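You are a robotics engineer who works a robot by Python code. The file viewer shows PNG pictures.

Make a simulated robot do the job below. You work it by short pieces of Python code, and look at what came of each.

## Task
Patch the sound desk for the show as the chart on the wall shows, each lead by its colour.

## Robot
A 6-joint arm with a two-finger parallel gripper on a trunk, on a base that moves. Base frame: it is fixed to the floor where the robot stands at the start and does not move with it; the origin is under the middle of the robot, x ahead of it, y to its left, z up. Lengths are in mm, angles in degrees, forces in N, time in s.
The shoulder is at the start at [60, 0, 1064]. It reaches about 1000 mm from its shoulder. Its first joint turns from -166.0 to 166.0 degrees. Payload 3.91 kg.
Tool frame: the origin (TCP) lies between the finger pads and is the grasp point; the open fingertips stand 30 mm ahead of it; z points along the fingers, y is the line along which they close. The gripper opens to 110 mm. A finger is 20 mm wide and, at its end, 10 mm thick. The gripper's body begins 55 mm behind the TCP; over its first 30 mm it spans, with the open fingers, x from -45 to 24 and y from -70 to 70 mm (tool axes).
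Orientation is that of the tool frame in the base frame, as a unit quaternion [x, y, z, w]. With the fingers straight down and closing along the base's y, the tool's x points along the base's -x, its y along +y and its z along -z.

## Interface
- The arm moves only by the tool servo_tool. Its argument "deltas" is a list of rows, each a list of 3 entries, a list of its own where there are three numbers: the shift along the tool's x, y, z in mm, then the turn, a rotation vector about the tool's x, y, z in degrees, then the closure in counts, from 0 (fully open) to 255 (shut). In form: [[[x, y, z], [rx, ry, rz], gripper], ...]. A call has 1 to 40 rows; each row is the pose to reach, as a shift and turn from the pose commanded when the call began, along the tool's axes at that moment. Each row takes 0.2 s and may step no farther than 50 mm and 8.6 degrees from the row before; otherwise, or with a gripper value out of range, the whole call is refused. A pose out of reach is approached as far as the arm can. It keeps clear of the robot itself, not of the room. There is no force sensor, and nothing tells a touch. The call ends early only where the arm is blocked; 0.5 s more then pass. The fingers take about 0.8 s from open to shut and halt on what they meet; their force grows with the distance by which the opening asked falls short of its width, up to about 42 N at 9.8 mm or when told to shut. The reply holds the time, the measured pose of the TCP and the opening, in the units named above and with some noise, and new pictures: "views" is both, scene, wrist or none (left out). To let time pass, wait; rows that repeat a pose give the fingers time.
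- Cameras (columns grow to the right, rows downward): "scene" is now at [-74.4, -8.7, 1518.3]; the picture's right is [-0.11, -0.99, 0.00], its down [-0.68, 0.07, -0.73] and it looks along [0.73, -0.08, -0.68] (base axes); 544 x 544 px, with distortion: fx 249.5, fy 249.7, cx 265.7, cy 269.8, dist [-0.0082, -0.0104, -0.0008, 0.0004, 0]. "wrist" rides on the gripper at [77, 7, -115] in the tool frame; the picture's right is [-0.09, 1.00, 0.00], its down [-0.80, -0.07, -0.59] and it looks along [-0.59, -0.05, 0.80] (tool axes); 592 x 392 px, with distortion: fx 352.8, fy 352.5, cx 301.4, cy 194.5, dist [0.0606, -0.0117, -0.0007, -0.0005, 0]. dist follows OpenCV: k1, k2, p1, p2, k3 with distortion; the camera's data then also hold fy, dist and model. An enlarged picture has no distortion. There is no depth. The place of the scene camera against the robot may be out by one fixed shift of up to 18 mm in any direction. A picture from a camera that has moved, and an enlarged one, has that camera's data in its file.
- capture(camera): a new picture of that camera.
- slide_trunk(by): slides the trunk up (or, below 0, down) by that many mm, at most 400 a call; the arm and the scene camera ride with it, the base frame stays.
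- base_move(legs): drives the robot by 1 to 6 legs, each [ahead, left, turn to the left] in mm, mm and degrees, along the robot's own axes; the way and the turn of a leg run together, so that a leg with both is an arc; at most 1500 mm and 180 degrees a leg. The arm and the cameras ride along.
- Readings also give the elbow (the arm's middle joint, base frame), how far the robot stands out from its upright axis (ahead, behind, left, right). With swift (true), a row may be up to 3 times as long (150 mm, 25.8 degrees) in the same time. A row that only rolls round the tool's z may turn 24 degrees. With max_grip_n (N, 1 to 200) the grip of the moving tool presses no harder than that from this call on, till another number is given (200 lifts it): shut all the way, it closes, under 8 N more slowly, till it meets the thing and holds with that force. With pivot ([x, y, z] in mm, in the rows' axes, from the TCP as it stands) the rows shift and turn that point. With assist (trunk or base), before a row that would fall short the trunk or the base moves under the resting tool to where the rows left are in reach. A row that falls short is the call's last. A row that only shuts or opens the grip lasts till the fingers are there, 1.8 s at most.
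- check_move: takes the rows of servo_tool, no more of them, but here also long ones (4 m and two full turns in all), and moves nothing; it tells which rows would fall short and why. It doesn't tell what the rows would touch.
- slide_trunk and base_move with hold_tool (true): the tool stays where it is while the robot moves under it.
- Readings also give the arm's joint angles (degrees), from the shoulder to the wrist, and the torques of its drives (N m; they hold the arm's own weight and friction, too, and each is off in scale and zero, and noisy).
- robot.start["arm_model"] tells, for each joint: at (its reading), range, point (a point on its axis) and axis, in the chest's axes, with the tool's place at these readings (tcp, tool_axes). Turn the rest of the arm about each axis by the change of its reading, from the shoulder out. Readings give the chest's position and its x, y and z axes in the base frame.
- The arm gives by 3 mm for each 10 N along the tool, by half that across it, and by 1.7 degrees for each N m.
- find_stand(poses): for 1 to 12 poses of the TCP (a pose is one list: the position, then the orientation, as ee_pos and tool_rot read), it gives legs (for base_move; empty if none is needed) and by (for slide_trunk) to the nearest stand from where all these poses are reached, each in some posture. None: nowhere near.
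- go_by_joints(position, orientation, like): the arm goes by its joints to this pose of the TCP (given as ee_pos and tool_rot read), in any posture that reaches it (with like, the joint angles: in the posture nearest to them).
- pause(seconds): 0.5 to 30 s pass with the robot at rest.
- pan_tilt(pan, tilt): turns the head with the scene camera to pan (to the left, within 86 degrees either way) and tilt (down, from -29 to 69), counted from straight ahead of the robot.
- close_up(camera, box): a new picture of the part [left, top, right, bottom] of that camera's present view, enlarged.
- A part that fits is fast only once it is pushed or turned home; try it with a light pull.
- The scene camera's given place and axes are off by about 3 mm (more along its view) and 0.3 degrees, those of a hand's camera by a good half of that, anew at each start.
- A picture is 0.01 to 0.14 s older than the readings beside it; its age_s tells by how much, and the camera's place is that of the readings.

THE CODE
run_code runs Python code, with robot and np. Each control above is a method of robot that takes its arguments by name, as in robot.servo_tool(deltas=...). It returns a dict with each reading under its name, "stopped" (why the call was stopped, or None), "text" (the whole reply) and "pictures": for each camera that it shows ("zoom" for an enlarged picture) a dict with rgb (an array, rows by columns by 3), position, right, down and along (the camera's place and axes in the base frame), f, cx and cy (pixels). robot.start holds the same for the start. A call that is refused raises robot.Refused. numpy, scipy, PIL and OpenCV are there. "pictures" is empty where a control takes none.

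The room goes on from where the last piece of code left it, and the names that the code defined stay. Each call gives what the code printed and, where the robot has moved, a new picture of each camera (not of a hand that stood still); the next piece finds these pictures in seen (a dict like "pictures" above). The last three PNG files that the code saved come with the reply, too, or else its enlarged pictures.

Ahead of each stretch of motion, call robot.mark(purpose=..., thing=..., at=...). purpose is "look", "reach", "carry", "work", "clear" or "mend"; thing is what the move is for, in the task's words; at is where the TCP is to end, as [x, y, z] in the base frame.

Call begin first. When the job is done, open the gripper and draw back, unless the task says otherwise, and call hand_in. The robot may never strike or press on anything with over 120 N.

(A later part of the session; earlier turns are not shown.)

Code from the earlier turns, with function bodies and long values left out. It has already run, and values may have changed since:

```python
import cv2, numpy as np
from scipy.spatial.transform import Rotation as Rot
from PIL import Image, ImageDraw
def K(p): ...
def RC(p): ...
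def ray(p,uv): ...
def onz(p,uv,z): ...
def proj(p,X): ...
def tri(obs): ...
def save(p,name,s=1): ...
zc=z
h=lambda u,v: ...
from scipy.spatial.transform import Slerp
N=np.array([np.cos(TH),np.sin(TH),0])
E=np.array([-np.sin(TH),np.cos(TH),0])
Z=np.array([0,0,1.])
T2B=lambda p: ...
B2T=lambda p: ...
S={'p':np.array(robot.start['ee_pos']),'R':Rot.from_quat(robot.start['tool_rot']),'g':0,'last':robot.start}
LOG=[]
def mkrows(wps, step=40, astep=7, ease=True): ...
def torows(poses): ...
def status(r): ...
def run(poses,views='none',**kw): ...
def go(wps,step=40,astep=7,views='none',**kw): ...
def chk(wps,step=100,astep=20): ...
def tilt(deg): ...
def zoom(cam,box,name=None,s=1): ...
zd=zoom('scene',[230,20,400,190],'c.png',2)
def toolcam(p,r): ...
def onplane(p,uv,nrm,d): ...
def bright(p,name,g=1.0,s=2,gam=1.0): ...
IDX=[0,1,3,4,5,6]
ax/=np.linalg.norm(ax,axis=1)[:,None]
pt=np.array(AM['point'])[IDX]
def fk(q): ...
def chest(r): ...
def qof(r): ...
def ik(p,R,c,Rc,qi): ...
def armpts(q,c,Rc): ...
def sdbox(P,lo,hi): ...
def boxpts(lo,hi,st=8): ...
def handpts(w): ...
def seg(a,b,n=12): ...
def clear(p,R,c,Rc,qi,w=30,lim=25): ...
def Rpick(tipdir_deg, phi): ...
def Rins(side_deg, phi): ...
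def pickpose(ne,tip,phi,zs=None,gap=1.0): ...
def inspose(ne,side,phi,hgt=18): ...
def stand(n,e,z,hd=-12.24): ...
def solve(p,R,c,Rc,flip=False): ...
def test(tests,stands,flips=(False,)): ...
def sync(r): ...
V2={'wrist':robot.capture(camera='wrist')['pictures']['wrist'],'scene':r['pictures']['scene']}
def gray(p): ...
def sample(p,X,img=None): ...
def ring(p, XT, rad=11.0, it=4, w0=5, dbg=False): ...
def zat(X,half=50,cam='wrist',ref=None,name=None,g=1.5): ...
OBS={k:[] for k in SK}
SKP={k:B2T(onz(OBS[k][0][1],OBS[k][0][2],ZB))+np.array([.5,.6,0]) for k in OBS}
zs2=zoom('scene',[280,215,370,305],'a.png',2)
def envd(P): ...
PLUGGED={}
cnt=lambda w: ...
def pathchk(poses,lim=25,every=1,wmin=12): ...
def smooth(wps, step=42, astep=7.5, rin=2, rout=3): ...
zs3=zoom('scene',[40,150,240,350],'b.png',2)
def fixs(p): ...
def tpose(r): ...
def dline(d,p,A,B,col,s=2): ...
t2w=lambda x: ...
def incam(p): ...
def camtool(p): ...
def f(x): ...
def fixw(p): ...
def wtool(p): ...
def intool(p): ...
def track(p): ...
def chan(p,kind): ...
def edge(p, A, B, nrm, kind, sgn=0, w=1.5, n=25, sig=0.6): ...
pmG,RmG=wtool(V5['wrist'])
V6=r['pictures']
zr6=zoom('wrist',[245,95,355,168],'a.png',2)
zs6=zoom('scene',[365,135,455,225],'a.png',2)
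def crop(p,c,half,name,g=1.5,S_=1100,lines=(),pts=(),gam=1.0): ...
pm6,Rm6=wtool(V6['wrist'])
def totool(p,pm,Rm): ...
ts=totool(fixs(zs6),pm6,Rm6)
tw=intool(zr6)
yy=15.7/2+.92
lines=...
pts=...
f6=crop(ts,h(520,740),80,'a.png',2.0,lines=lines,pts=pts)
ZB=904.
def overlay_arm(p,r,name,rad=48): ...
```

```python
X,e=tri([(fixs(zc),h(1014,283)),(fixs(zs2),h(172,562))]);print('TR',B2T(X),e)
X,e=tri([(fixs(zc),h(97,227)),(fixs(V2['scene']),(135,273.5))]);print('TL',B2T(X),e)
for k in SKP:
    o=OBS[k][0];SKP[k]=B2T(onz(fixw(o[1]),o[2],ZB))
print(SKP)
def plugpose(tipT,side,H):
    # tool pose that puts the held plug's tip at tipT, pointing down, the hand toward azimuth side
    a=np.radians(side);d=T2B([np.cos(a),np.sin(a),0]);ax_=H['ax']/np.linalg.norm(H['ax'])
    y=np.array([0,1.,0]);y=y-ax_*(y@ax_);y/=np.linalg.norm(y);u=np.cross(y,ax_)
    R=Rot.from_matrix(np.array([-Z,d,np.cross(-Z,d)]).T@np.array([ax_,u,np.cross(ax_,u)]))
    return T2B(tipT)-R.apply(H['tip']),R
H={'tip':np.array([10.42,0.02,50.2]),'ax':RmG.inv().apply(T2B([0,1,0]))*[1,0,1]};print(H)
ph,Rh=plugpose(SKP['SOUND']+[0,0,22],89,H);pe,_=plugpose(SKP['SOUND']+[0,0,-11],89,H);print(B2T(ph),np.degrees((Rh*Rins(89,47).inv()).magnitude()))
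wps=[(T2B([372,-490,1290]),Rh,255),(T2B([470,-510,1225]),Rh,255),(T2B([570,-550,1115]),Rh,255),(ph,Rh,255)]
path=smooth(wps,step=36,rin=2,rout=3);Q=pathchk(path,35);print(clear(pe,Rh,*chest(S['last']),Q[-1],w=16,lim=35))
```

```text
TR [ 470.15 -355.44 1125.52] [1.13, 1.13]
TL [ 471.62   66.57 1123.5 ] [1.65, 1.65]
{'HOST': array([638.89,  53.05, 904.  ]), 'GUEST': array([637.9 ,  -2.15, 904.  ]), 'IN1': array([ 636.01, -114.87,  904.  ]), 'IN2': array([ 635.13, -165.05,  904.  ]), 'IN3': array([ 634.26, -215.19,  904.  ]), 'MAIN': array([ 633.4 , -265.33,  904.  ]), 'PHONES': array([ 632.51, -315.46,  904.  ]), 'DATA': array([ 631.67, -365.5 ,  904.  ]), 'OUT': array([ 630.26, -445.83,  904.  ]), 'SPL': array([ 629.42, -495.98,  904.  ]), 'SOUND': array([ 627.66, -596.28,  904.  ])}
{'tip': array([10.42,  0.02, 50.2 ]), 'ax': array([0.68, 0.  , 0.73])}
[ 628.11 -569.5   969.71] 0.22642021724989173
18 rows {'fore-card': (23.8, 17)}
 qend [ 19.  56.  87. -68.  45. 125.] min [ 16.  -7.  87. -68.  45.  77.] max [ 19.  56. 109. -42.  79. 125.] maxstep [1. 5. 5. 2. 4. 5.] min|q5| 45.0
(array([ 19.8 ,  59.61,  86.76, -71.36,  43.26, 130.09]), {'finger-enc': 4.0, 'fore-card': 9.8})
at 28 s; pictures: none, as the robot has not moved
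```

```python
robot.mark(purpose='carry',thing='red lead, plug for ENCODER SOUND',at=pe.tolist())
r=run(path,views='both');V7=r['pictures'];track(V7['wrist'])
zw7=zoom('wrist',[235,40,365,170]);bright(zw7,'a.png',1.5)
zs9=zoom('scene',[270,220,430,380],'b.png',2)
```

```text
t 32.5 stop None T [ 627.64 -569.68  970.9 ] err [-0.47 -0.19  1.19] rerr [ 0.04  0.05 -0.06] w 15.7 q [19.5, 55.7, 0.0, 87.1, -67.7, 44.6, 125.4] tq [0.06, -23.81, -0.09, -5.0, -0.62, 0.43, -0.03] chest [8.6, -230.0, 1119.0]
cam-tool err [-2.55 -2.11  1.73] [-0.02  0.04  0.02]
at 33 s; pictures: scene, wrist, a.png, b.png
```

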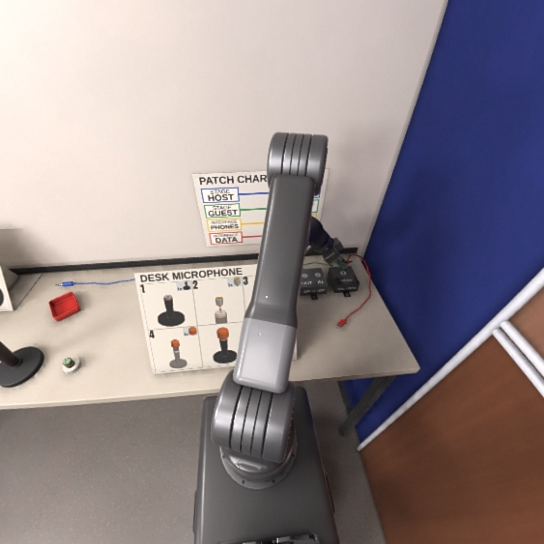

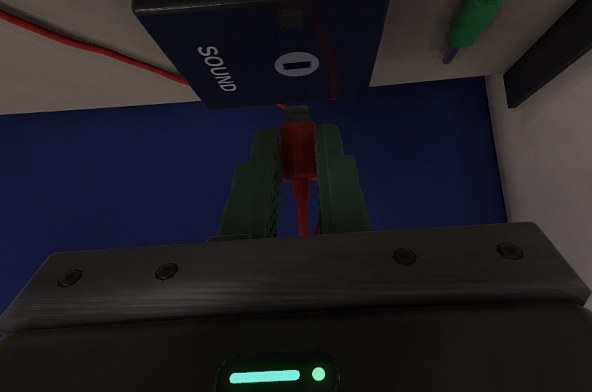

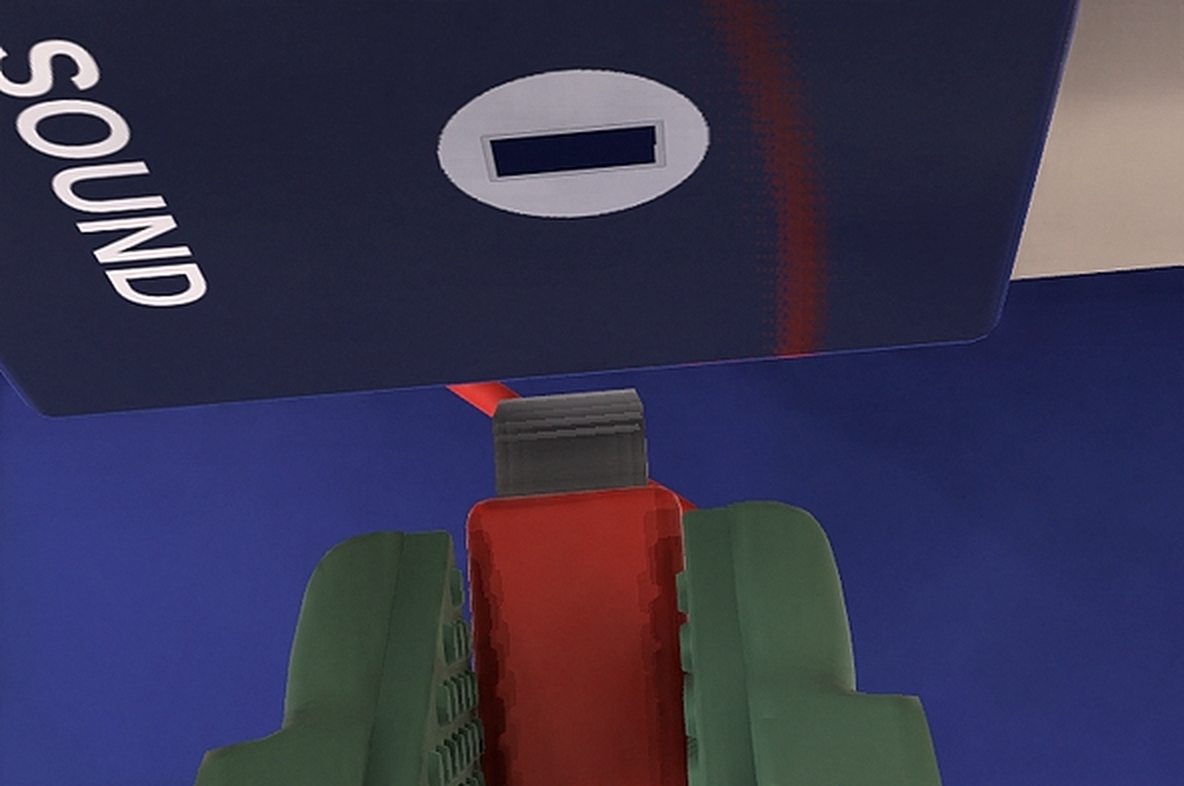

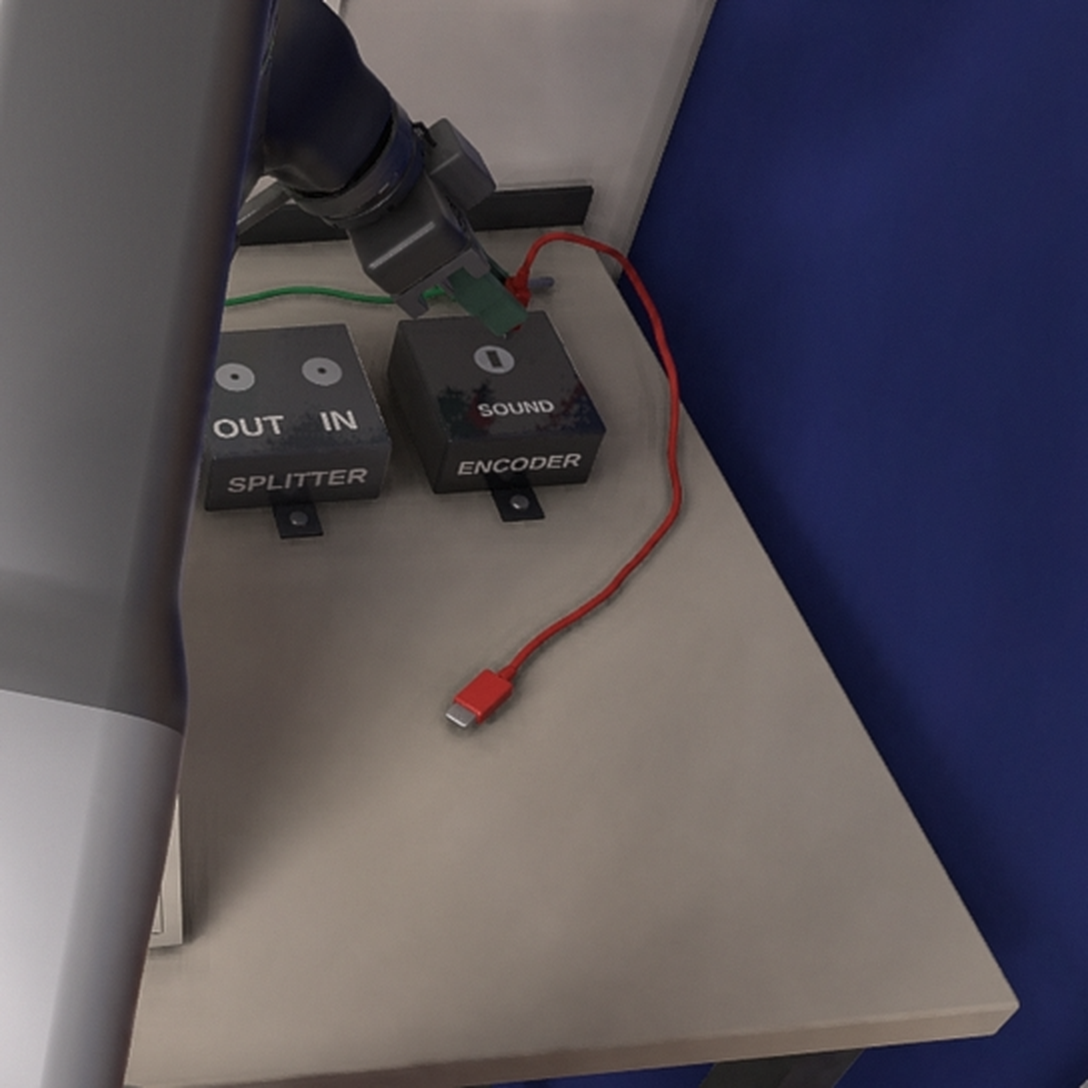

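```python
RR=11.03
def socket(k,name=None,guess=None):
    ref=fixw(robot.capture(camera='wrist')['pictures']['wrist'])
    g=SKP[k] if guess is None else guess
    z=fixw(zat(T2B(g),50,ref=ref,name=name))
    c,rad,rms,n=ring(z,g,it=5);o=B2T(z['position']);cs=o+(c-o)*RR/rad
    print(k,'on plane',c,'rad %.3f rms %.3f n %d'%(rad,rms,n),'by size',cs)
    return z,c,cs
z,c,cs=socket('SOUND','a.png')
OBS['SOUND'].append(('V7',z,proj(z,T2B(c))))
X,e=tri([(fixw(o[1]),o[2]) for o in OBS['SOUND']]);print('tri',B2T(X),e)
def slot(z,c):
    out=[]
    for a,b,nr in[((-5,2.8),(5,2.8),E),((-5,-2.8),(5,-2.8),-E),((6.6,-1.5),(6.6,1.5),N),((-6.6,-1.5),(-6.6,1.5),-N)]:
        o=edge(z,T2B(c+[*a,0]),T2B(c+[*b,0]),nr,'gray',1,w=1.2);k=np.polyfit(np.linspace(-5,5,25),o,1);print(a,k[1].round(2),np.degrees(k[0]).round(2))
slot(z,cs)
pm,Rm=wtool(z);tip=B2T(pm+Rm.apply(H['tip']));print('tip',tip,'delta',cs-tip,'axis',B2T(Rm.apply(H['ax'])).round(4).tolist(),'y',B2T(Rm.apply([0,1,0])).round(4).tolist())
zt=zoom('wrist',[245,95,355,168]);bright(zt,'b.png',2)
```

```text
SOUND on plane [ 626.62 -601.05  904.  ] rad 11.380 rms 0.033 n 180 by size [ 626.93 -595.93  907.01]
tri [ 627.08 -593.99  908.16] [0.04, 0.04]
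(-5, 2.8) -0.53 -0.99
(-5, -2.8) 0.62 0.93
(6.6, -1.5) 0.08 1.33
(-6.6, -1.5) 0.02 -0.3
tip [ 625.26 -598.45  927.73] delta [  1.67   2.52 -20.72] axis [-0.001, -0.0003, -1.0] y [0.9998, -0.0173, -0.001]
at 33 s; pictures: a.png, b.png
```

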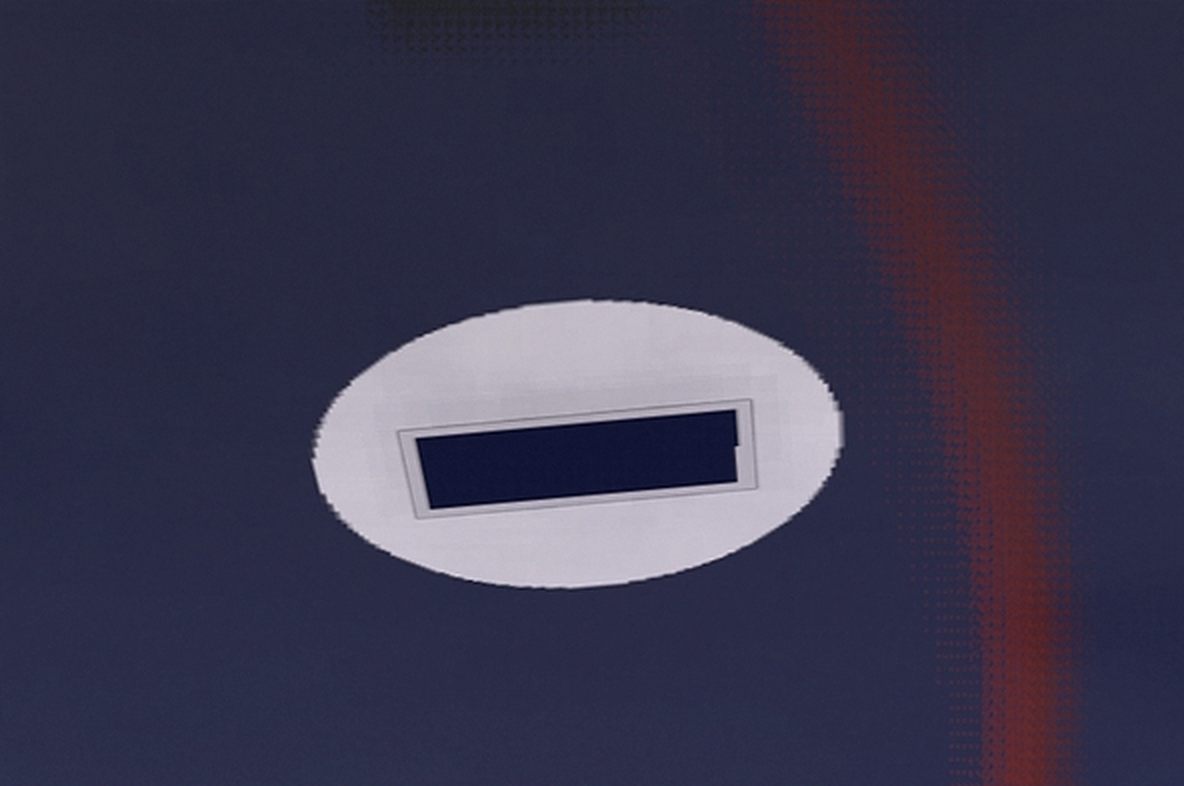

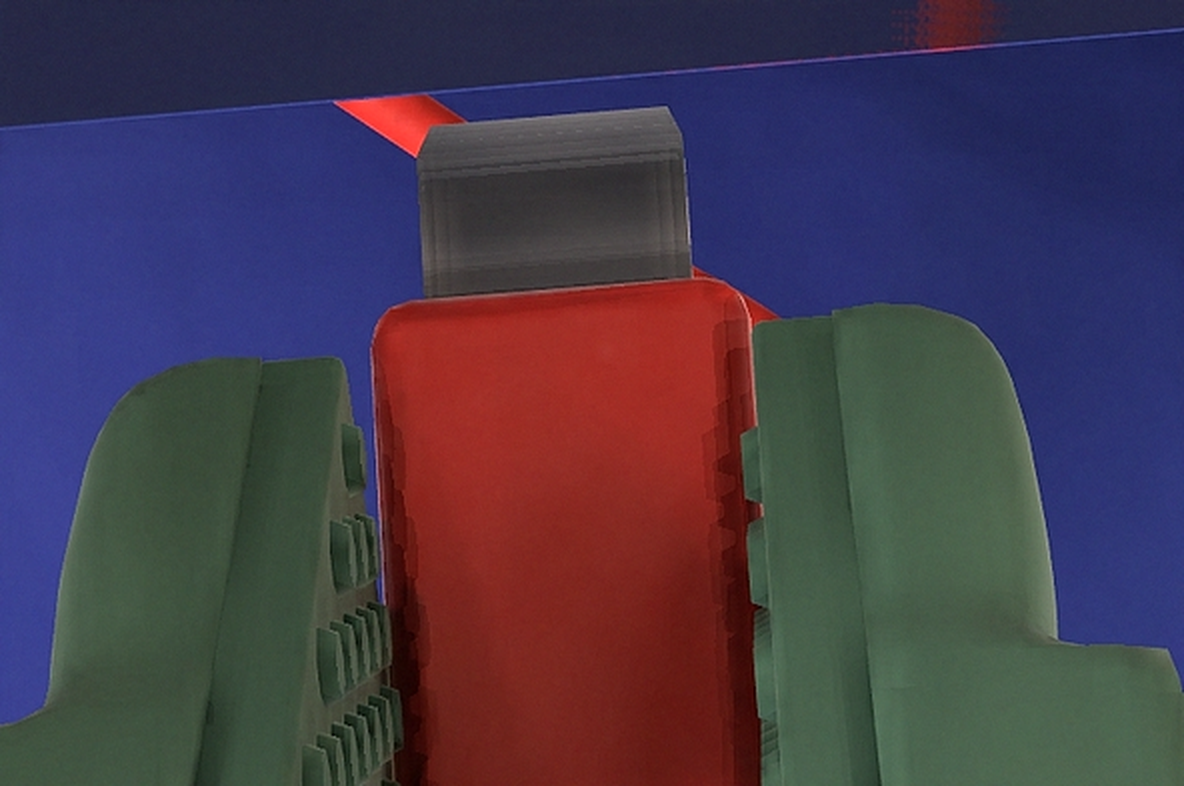

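```python
ZB=907.
for k in SKP:
    o=OBS[k][0];SKP[k]=B2T(onz(fixw(o[1]),o[2],ZB))
SKP['SOUND']=cs.copy()
robot.mark(purpose='work',thing='red lead, plug into ENCODER SOUND',at=(S['p']+T2B(cs-tip+[0,0,-10])).tolist())
d=cs-tip+[0,0,4];p0=S['p'].copy()
r=run([(p0+T2B(d*[.7,.7,.45]),S['R'],255),(p0+T2B(d*[1,1,.85]),S['R'],255),(p0+T2B(d),S['R'],255)],views='wrist')
z,c,cs=socket('SOUND','a.png')
pm,Rm=track(z);tip=B2T(pm+Rm.apply(H['tip']));print('tip',tip,'delta',cs-tip,'axis',B2T(Rm.apply(H['ax'])).round(4).tolist(),'y',B2T(Rm.apply([0,1,0])).round(4).tolist())
```

```text
t 33.7 stop None T [ 628.81 -567.49  954.9 ] err [-0.97 -0.52  1.91] rerr [ 0.04  0.05 -0.06] w 15.7 q [19.4, 57.5, 0.0, 87.1, -69.3, 44.0, 127.7] tq [-0.7, -23.4, -0.12, -4.86, -0.51, 0.42, -0.06] chest [8.7, -230.0, 1119.0]
SOUND on plane [ 627.49 -596.91  907.01] rad 11.100 rms 0.037 n 148 by size [ 627.56 -595.87  907.51]
cam-tool err [-2.09 -2.36  2.52] [ 0.03  0.02 -0.05]
tip [ 627.2  -596.09  911.78] delta [ 0.36  0.22 -4.27] axis [-0.0004, 0.0006, -1.0] y [0.9998, -0.0183, -0.0004]
at 34 s; pictures: scene, wrist, a.png
```

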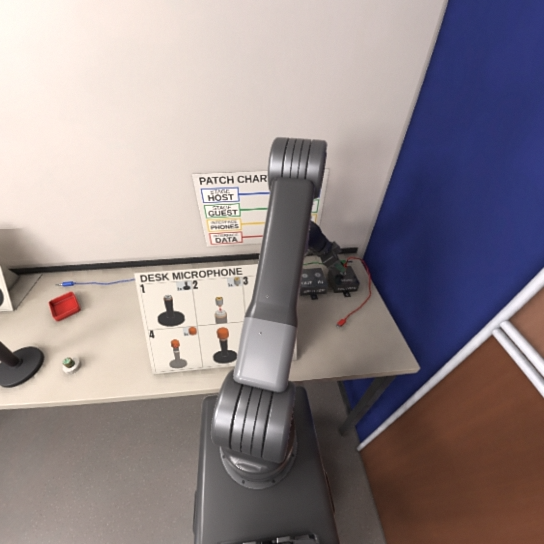

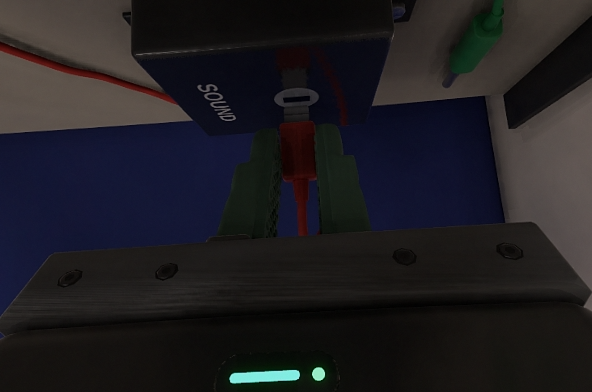

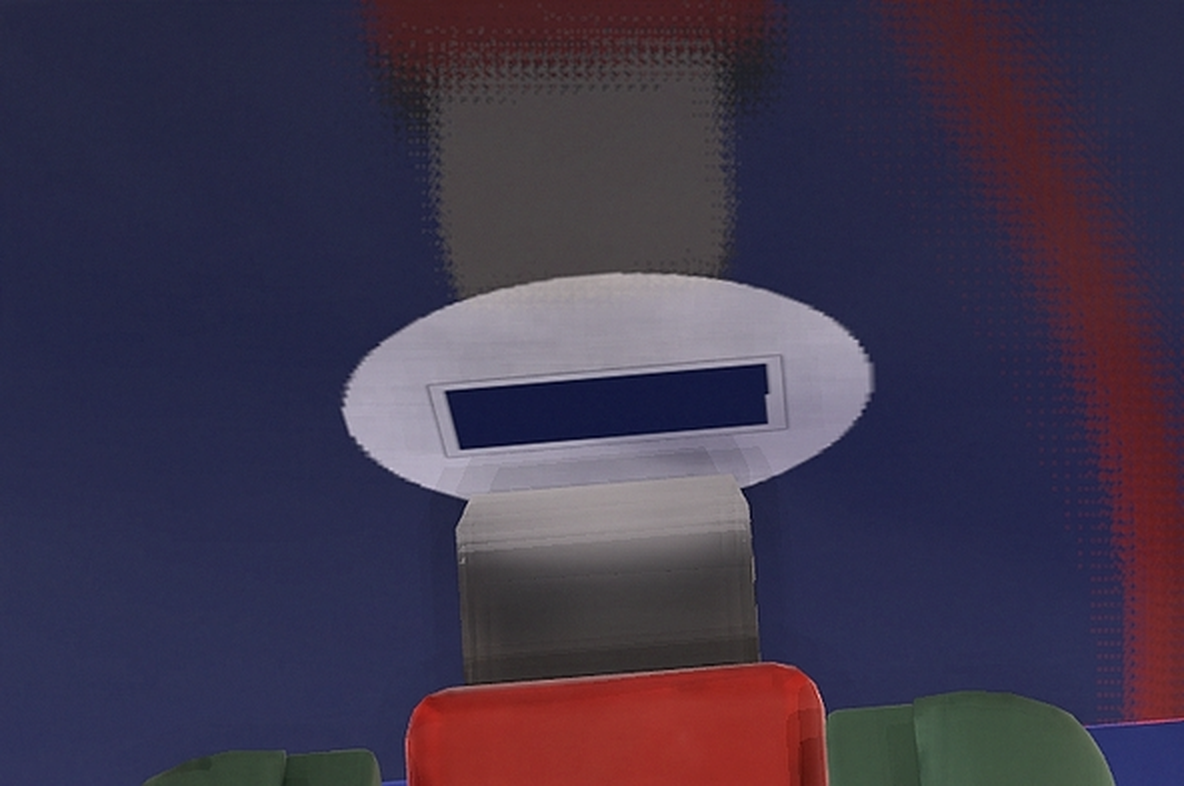

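```python
d=cs-tip;p0=S['p'].copy();lat=np.array([d[0],d[1],0])
zs=[-3,-6,-9,-12,-14.5,-16.3,-17.3]
r=run([(p0+T2B(lat+[0,0,q]),S['R'],255) for q in zs],views='wrist')
def inscheck(k,name='a.png'):
    z,c,cs=socket(k)
    pm,Rm=track(z);tip=B2T(pm+Rm.apply(H['tip']));print('tip',tip,'delta to ring',c-tip)
    zt=zoom('wrist',[245,85,355,158]);bright(zt,name,2);return z
z=inscheck('SOUND')
```

```text
t 35.4 stop None T [ 628.56 -568.26  940.5 ] err [-1.57 -1.51  4.81] rerr [-0.74  0.22 -0.1 ] w 15.7 q [19.5, 59.3, 0.0, 86.8, -71.6, 44.0, 130.4] tq [-1.29, -17.98, 0.07, -2.71, 0.33, -1.26, 0.01] chest [7.7, -229.2, 1117.2]
SOUND on plane [ 627.69 -594.61  907.01] rad 10.967 rms 0.048 n 115 by size [ 627.62 -595.55  906.65]
cam-tool err [-1.68 -2.47  4.85] [-0.74  0.08 -0.1 ]
tip [ 627.89 -596.57  897.18] delta to ring [-0.21  1.96  9.83]
at 36 s; pictures: scene, wrist, a.png
```

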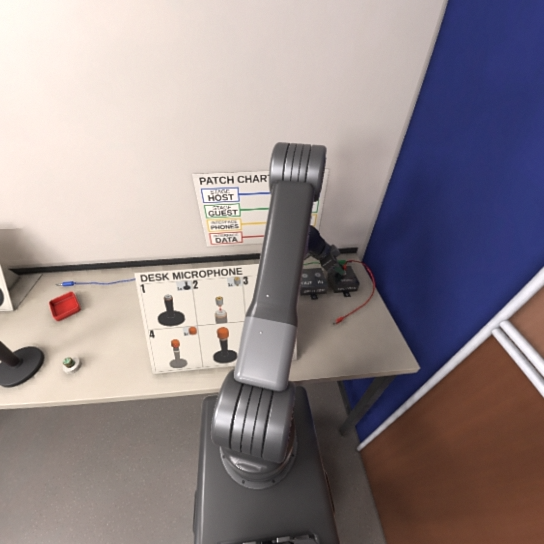

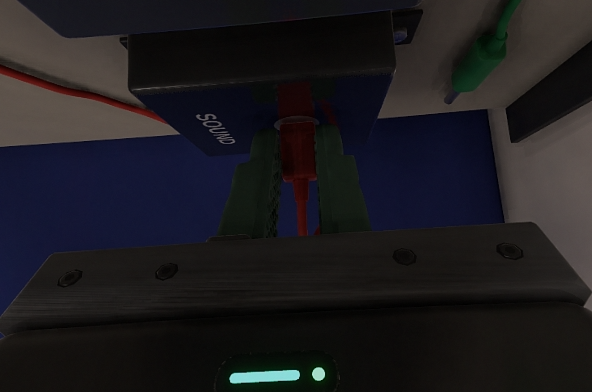

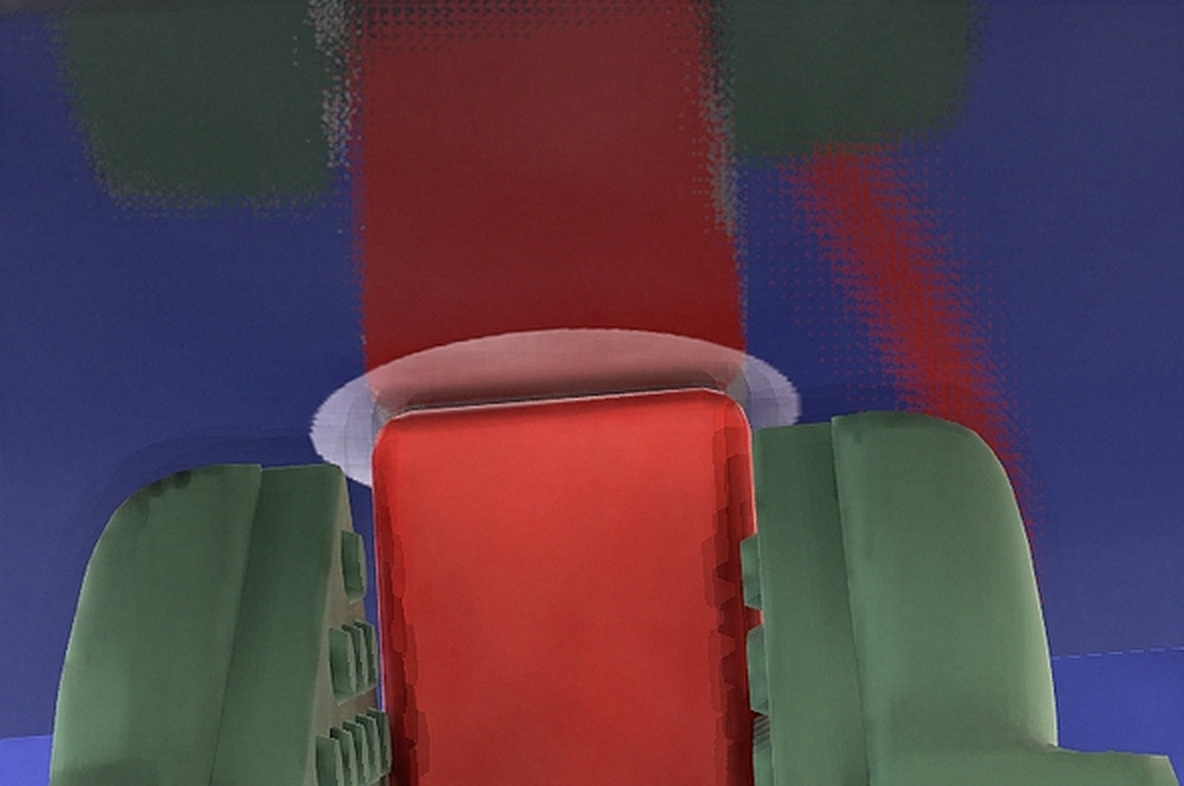

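```python
def wrench(r,r0):
    # force at the TCP from the change of the drives' torques
    q=qof(r);c,Rc=chest(r);p,R,fr=fk(q);J=[]
    for i in range(6):
        Rp,tp=fr[i];a=Rp@ax[i];o=Rp@pt[i]+tp;J.append(np.cross(a,p-o)/1000)
    dt=np.array(r['joint torques'])[IDX]-np.array(r0['joint torques'])[IDX]
    return B2T(Rc@np.linalg.lstsq(np.array(J)[:3],-dt[:3],rcond=None)[0])
rfree=LOG[-2];print(wrench(LOG[-1],rfree))
p0=S['p'].copy()
r=run([(p0-Z*1.3,S['R'],255),(p0-Z*2.5,S['R'],255)],views='wrist');print(wrench(r,rfree))
z=inscheck('SOUND')
```

```text
[-0.69 -0.69  9.17]
t 36.6 stop None T [ 628.52 -568.06  940.3 ] err [-1.61 -1.31  7.11] rerr [-0.89  0.24 -0.09] w 15.7 q [19.5, 59.5, 0.0, 86.8, -72.1, 44.1, 130.9] tq [-1.72, -13.94, 0.25, -0.8, 0.83, -1.99, -0.02] chest [7.3, -228.8, 1117.3]
[-0.46 -1.69 15.73]
SOUND on plane [ 626.6  -594.83  907.01] rad 11.045 rms 0.046 n 114 by size [ 626.62 -594.6   907.1 ]
cam-tool err [-2.73 -1.34  7.63] [-1.07 -0.   -0.1 ]
tip [ 626.91 -595.69  897.62] delta to ring [-0.31  0.86  9.4 ]
at 37 s; pictures: scene, wrist, a.png
```

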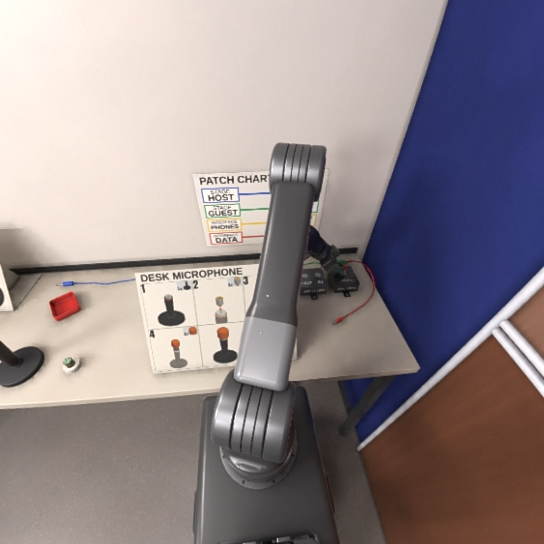

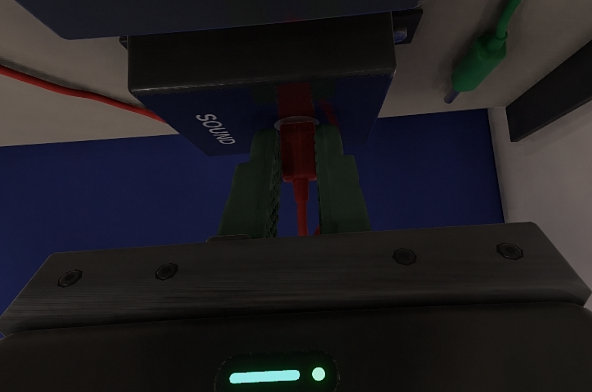

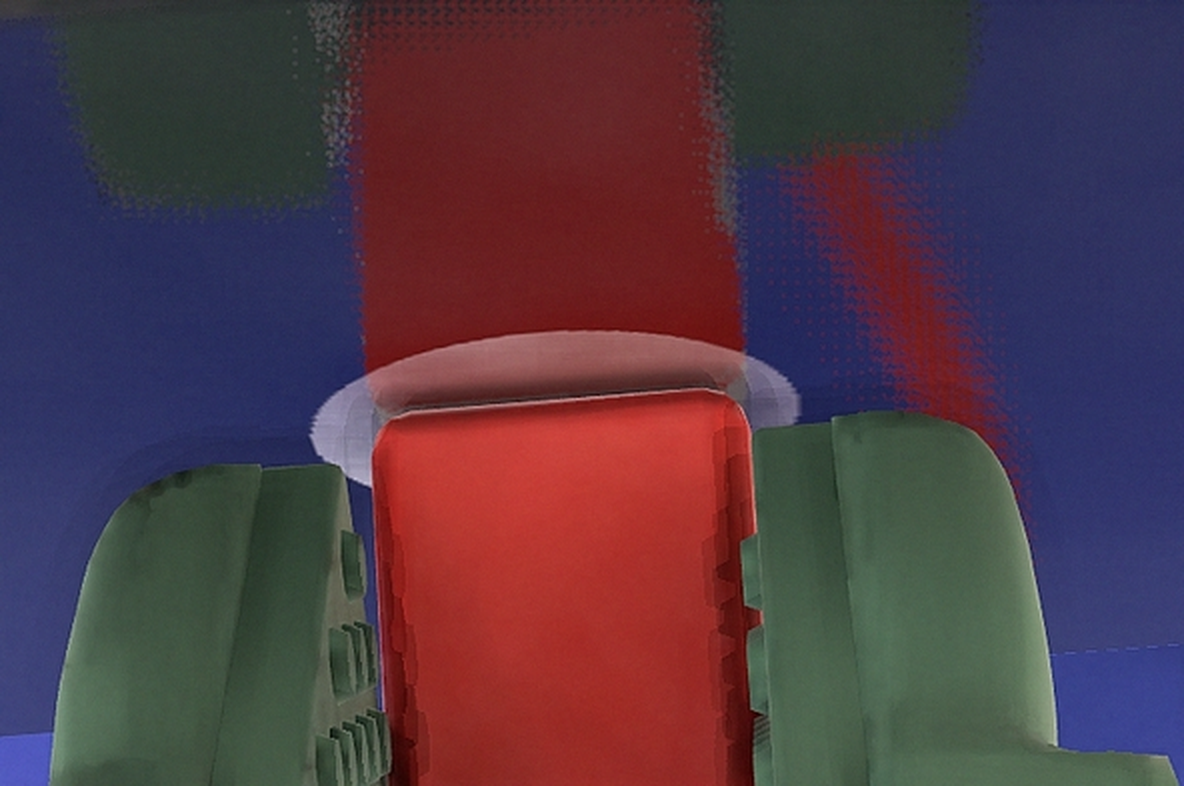

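```python
p0=S['p'].copy()
r=run([(p0+Z*3.5,S['R'],255),(p0+Z*6.2,S['R'],255),(p0+Z*7.6,S['R'],255)],views='wrist');print(wrench(r,rfree))
z=inscheck('SOUND')
```

```text
t 37.4 stop None T [ 628.57 -568.77  940.7 ] err [-1.56 -2.02 -0.09] rerr [-0.03  0.14 -0.09] w 15.7 q [19.6, 59.0, 0.0, 86.8, -70.7, 43.6, 129.4] tq [-0.97, -24.93, -0.41, -4.29, -0.62, 0.4, -0.02] chest [7.8, -229.2, 1118.0]
[ 2.71 -2.36 -3.55]
SOUND on plane [ 627.88 -595.92  907.01] rad 11.069 rms 0.054 n 114 by size [ 627.92 -595.33  907.24]
cam-tool err [-1.36 -2.62  0.67] [ 0.02  0.09 -0.1 ]
tip [ 628.21 -596.14  897.75] delta to ring [-0.33  0.23  9.27]
at 37 s; pictures: scene, wrist, a.png
```

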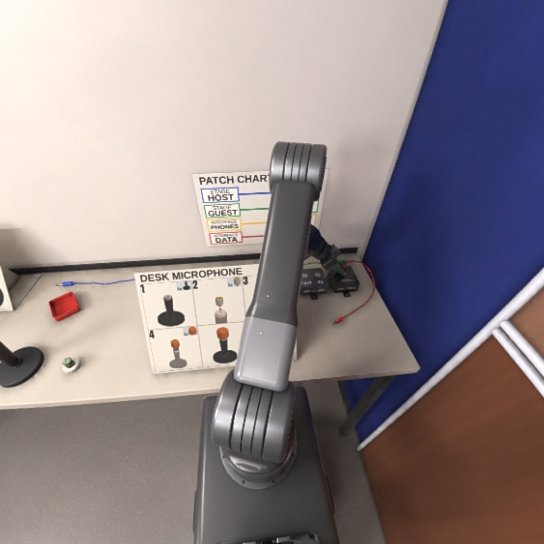

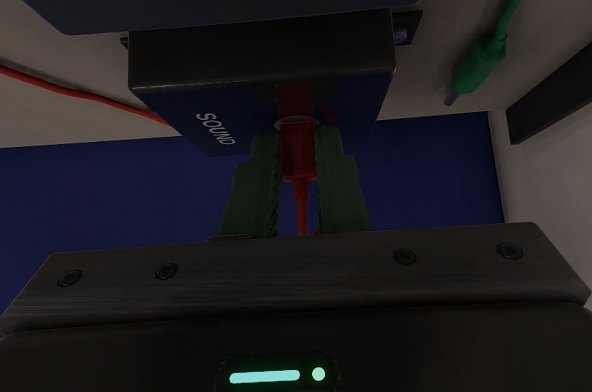

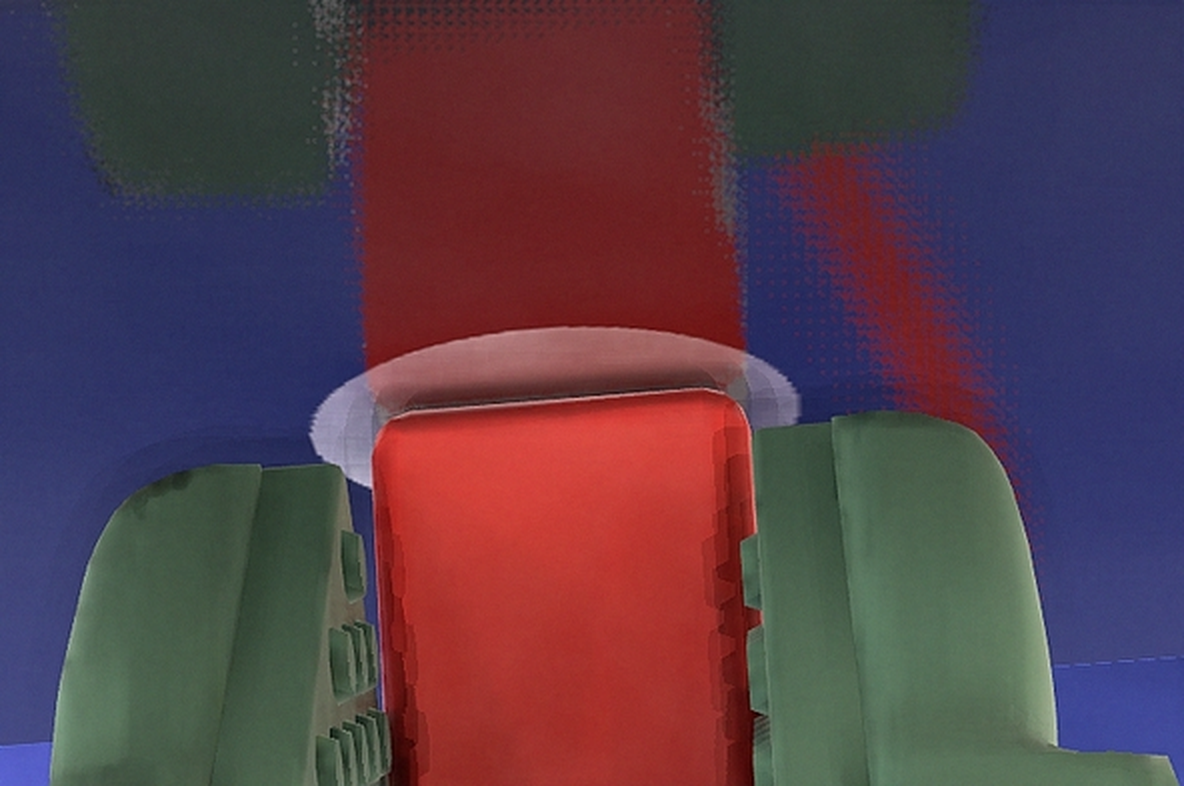

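```python
p0=S['p'].copy()
r=run([(p0+Z*1.6,S['R'],255),(p0+Z*2.8,S['R'],255)],views='wrist');print(wrench(r,rfree))
z=inscheck('SOUND')
```

```text
t 38.2 stop None T [ 629.68 -569.65  942.4 ] err [-0.45 -2.9  -1.19] rerr [ 0.46 -0.07 -0.03] w 15.7 q [19.7, 58.7, 0.0, 86.9, -70.1, 43.3, 128.8] tq [-0.76, -29.65, 0.31, -6.57, -1.39, 1.34, 0.03] chest [9.3, -229.1, 1118.1]
[  2.22  -1.61 -11.23]
SOUND on plane [ 627.37 -597.58  907.01] rad 11.183 rms 0.041 n 124 by size [ 627.54 -595.32  907.94]
cam-tool err [-1.74 -3.08 -0.11] [ 0.39  0.13 -0.14]
tip [ 627.79 -596.31  899.58] delta to ring [-0.42 -1.27  7.43]
at 38 s; pictures: scene, wrist, a.png
```

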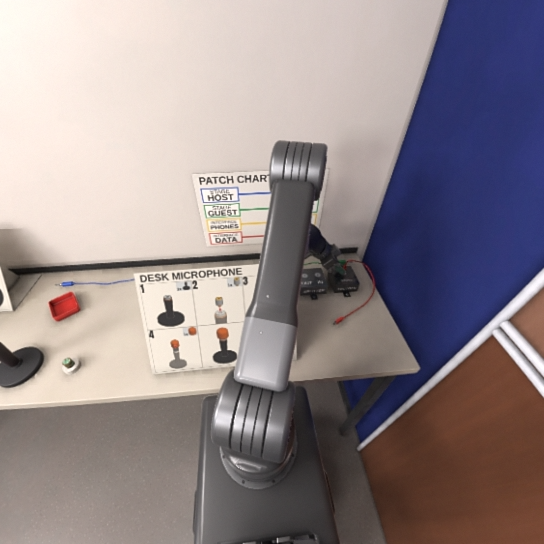

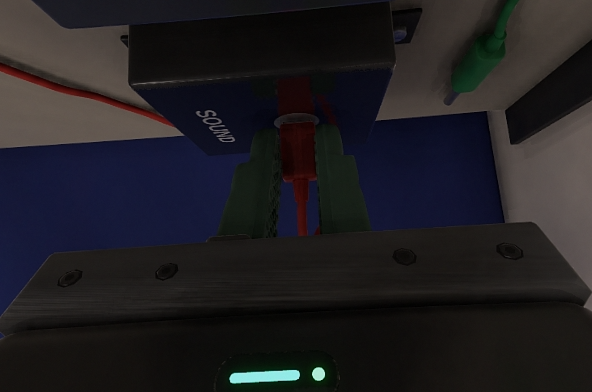

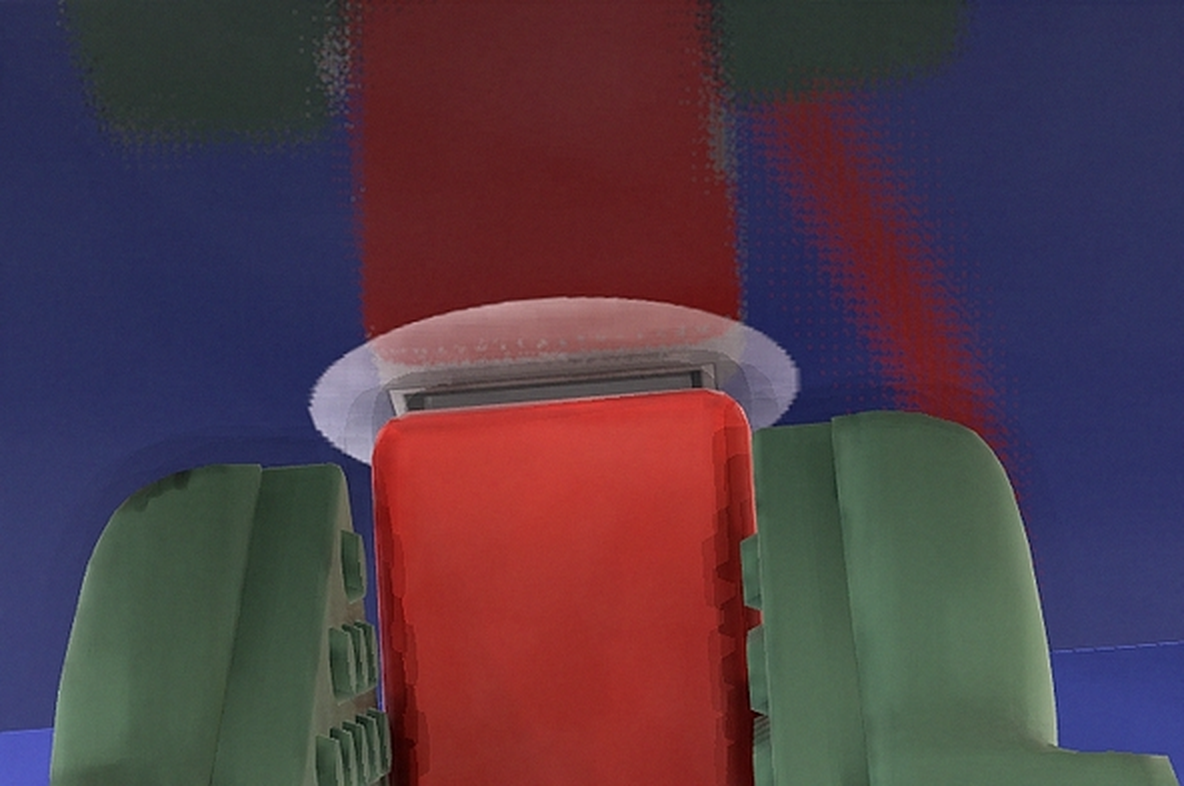

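```python
p0=S['p'].copy()
r=run([(p0-Z*q,S['R'],255) for q in(3.5,7,9.3,10.2,10.2,7,5)],views='wrist');print(wrench(r,rfree))
z=inscheck('SOUND')
zs10=zoom('scene',[300,250,390,340],'b.png',2)
```

```text
t 39.7 stop None T [ 630.03 -567.94  940.2 ] err [-0.1  -1.19  1.61] rerr [-0.28  0.21 -0.19] w 15.7 q [19.5, 59.2, 0.0, 86.8, -70.9, 43.8, 129.7] tq [-1.07, -23.38, -0.09, -4.9, -0.51, -0.3, 0.0] chest [8.4, -227.9, 1118.9]
[-0.32 -0.51  0.07]
SOUND on plane [ 627.12 -593.72  907.01] rad 10.838 rms 0.049 n 113 by size [ 626.91 -596.56  905.9 ]
cam-tool err [-2.33 -3.91  1.29] [-0.32  0.19 -0.11]
tip [ 627.15 -597.69  896.32] delta to ring [-0.03  3.97 10.69]
at 40 s; pictures: scene, wrist, a.png, b.png
```

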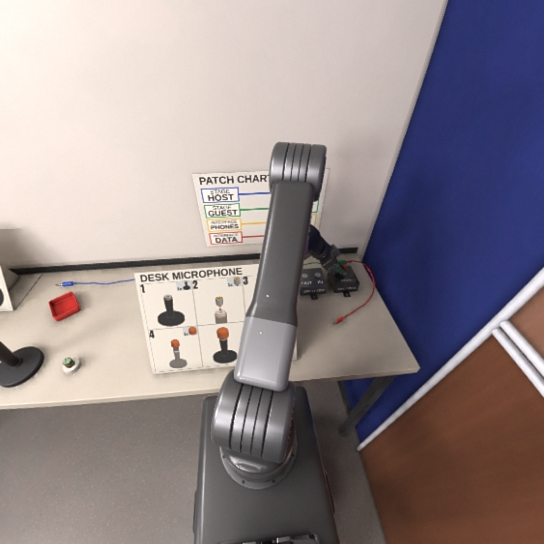

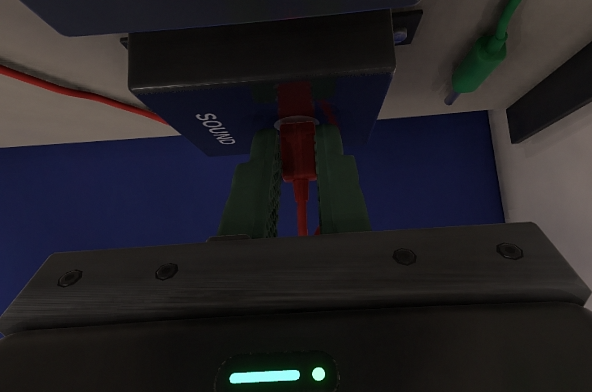

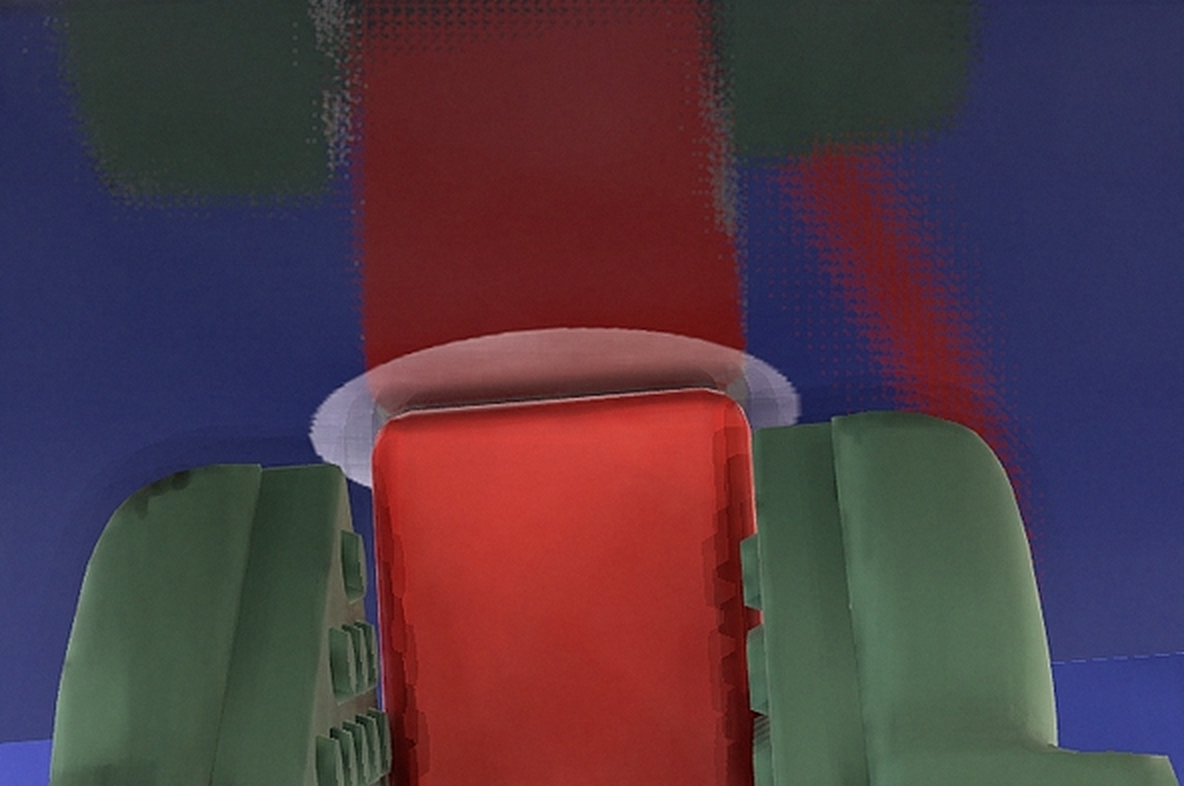

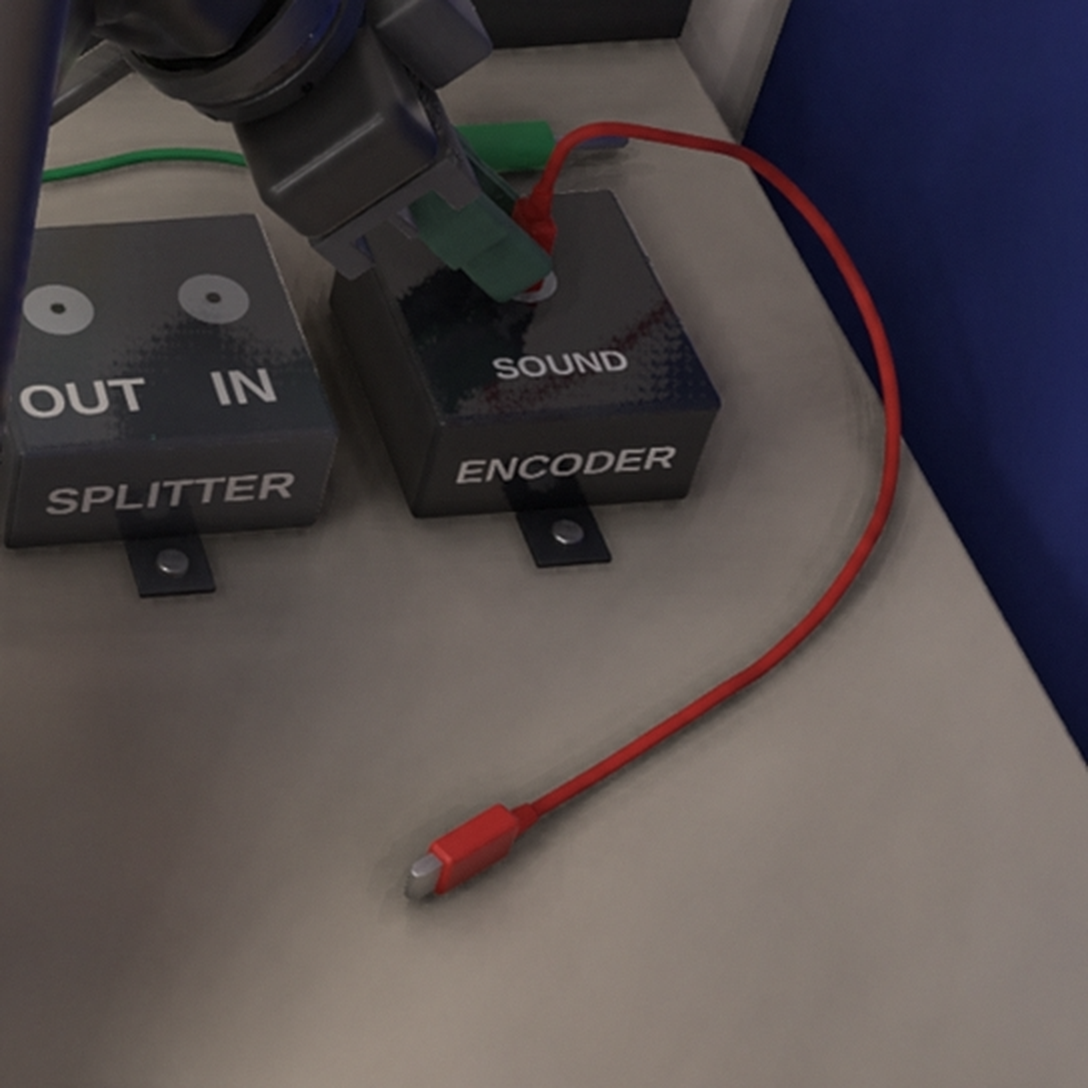

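```python
PLUGGED['SOUND']=(SKP['SOUND'],37)
p=fixs(zs10)
for uv,z in[((418,880),867),((437,870),867),((523,815),867),((465,833),875),((700,705),861),((830,600),861)]:print(B2T(onz(p,h(*uv),z)))
p=fixs(zs9)
for uv,z in[((457,718),863),((468,708),863),((502,679),863)]:print('before',B2T(onz(p,h(*uv),z)))
def handpts(w):
    f=lambda s,a,b:sorted([s*a,s*b])
    F=[]
    for sg in(1,-1):
        y=f(sg,w/2,w/2+10);F.append(boxpts([-10,y[0],0],[10,y[1],30],5))
        y=f(sg,w/2,w/2+15);F.append(boxpts([-11,y[0],-55],[11,y[1],0],5))
    return {'finger':np.vstack(F),'body':np.vstack([boxpts([-25,-57,-110],[25,57,-55]),boxpts([-47,-30,-135],[40,30,-80])]),'cam':boxpts([62,-10,-142],[106,27,-106])}
```

```text
[ 432.56 -507.94  867.  ]
[ 435.24 -514.29  867.  ]
[ 450.83 -544.63  867.  ]
[ 441.16 -522.72  875.  ]
[ 487.82 -613.12  861.  ]
[ 522.65 -668.25  861.  ]
before [ 422.   -515.72  863.  ]
before [ 427.13 -523.08  863.  ]
before [ 442.22 -545.91  863.  ]
at 40 s; pictures: none, as the robot has not moved
```

```python
pg,Rg=pickpose((445,-531),116.5,47,gap=0)
hov=pg-Rg.apply([0,0,40])+Z*20
p0,R0_=S['p'].copy(),S['R']
mid=Slerp([0,1],Rot.concatenate([R0_,Rg]))
def release_rows(w=34): return [(S['p'].copy(),S['R'],cnt(w))]
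g=cnt(36)
S['g']=g
path=[(p0,R0_,g)]+smooth([(p0-R0_.apply([0,0,35])+Z*8,R0_,g),(T2B([560,-520,1030]),mid(.3),cnt(40)),(T2B([480,-545,1005]),mid(.75),cnt(40)),(hov,Rg,cnt(40))],rin=1,rout=2)
S['g']=255
Q=pathchk(path,30);print(clear(pg,Rg,*chest(S['last']),Q[-1],w=40,lim=35))
```

```text
16 rows {'finger-enc': (2.9, 0), 'finger-plugSOUND': (6.1, 0), 'fore-card': (11.7, 0), 'wrist-side': (-2.9, 15), 'fore-side': (-2.9, 15)}
 qend [ 44.  67.  58.  15. 100.  16.] min [ 16.  41.  58. -71.  44.  16.] max [ 44.  67.  89.  15. 100. 130.] maxstep [ 3.  6.  5. 12.  7. 14.] min|q5| 44.0
(array([42.71, 69.07, 63.15, 15.04, 92.62, 15.26]), {'finger-table': 0.0, 'wrist-side': 23.3, 'fore-side': 23.3})
at 40 s; pictures: none, as the robot has not moved
```

```python
hov=pg+Z*45
S['g']=g
path=[(p0,R0_,g)]+smooth([(p0-R0_.apply([0,0,35])+Z*8,R0_,g),(T2B([560,-515,1025]),mid(.3),cnt(40)),(T2B([480,-525,1000]),mid(.75),cnt(40)),(hov,Rg,cnt(40))],rin=1,rout=2)
S['g']=255
Q=pathchk(path,30)
robot.mark(purpose='reach',thing='red lead, free plug',at=pg.tolist())
r=run(path,views='both');V8=r['pictures'];track(V8['wrist'])
zr8=fixw(zat(T2B([441,-526,867]),55,name='a.png',g=1.3))
zs11=zoom('scene',[300,250,390,340],'b.png',2)
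```

```text
16 rows {'finger-enc': (2.9, 0), 'finger-plugSOUND': (6.1, 0), 'fore-card': (11.7, 0), 'wrist-side': (23.3, 15), 'fore-side': (23.3, 15)}
 qend [43. 64. 64. 15. 96. 16.] min [ 16.  41.  64. -71.  44.  16.] max [ 43.  64.  90.  15.  96. 130.] maxstep [ 3.  5.  4. 12.  6. 14.] min|q5| 44.0
t 43.8 stop None T [ 450.95 -544.78  932.4 ] err [-0.8  -0.25  0.93] rerr [ 0.   -0.37 -0.16] w 39.8 q [42.9, 64.1, 0.0, 64.4, 15.4, 96.1, 16.0] tq [-0.71, -26.18, 0.22, -4.33, -0.54, 0.74, 0.01] chest [7.9, -230.1, 1118.0]
cam-tool err [-1.15 -0.19  1.  ] [ 0.15 -0.31 -0.28]
at 44 s; pictures: scene, wrist, a.png, b.png
```

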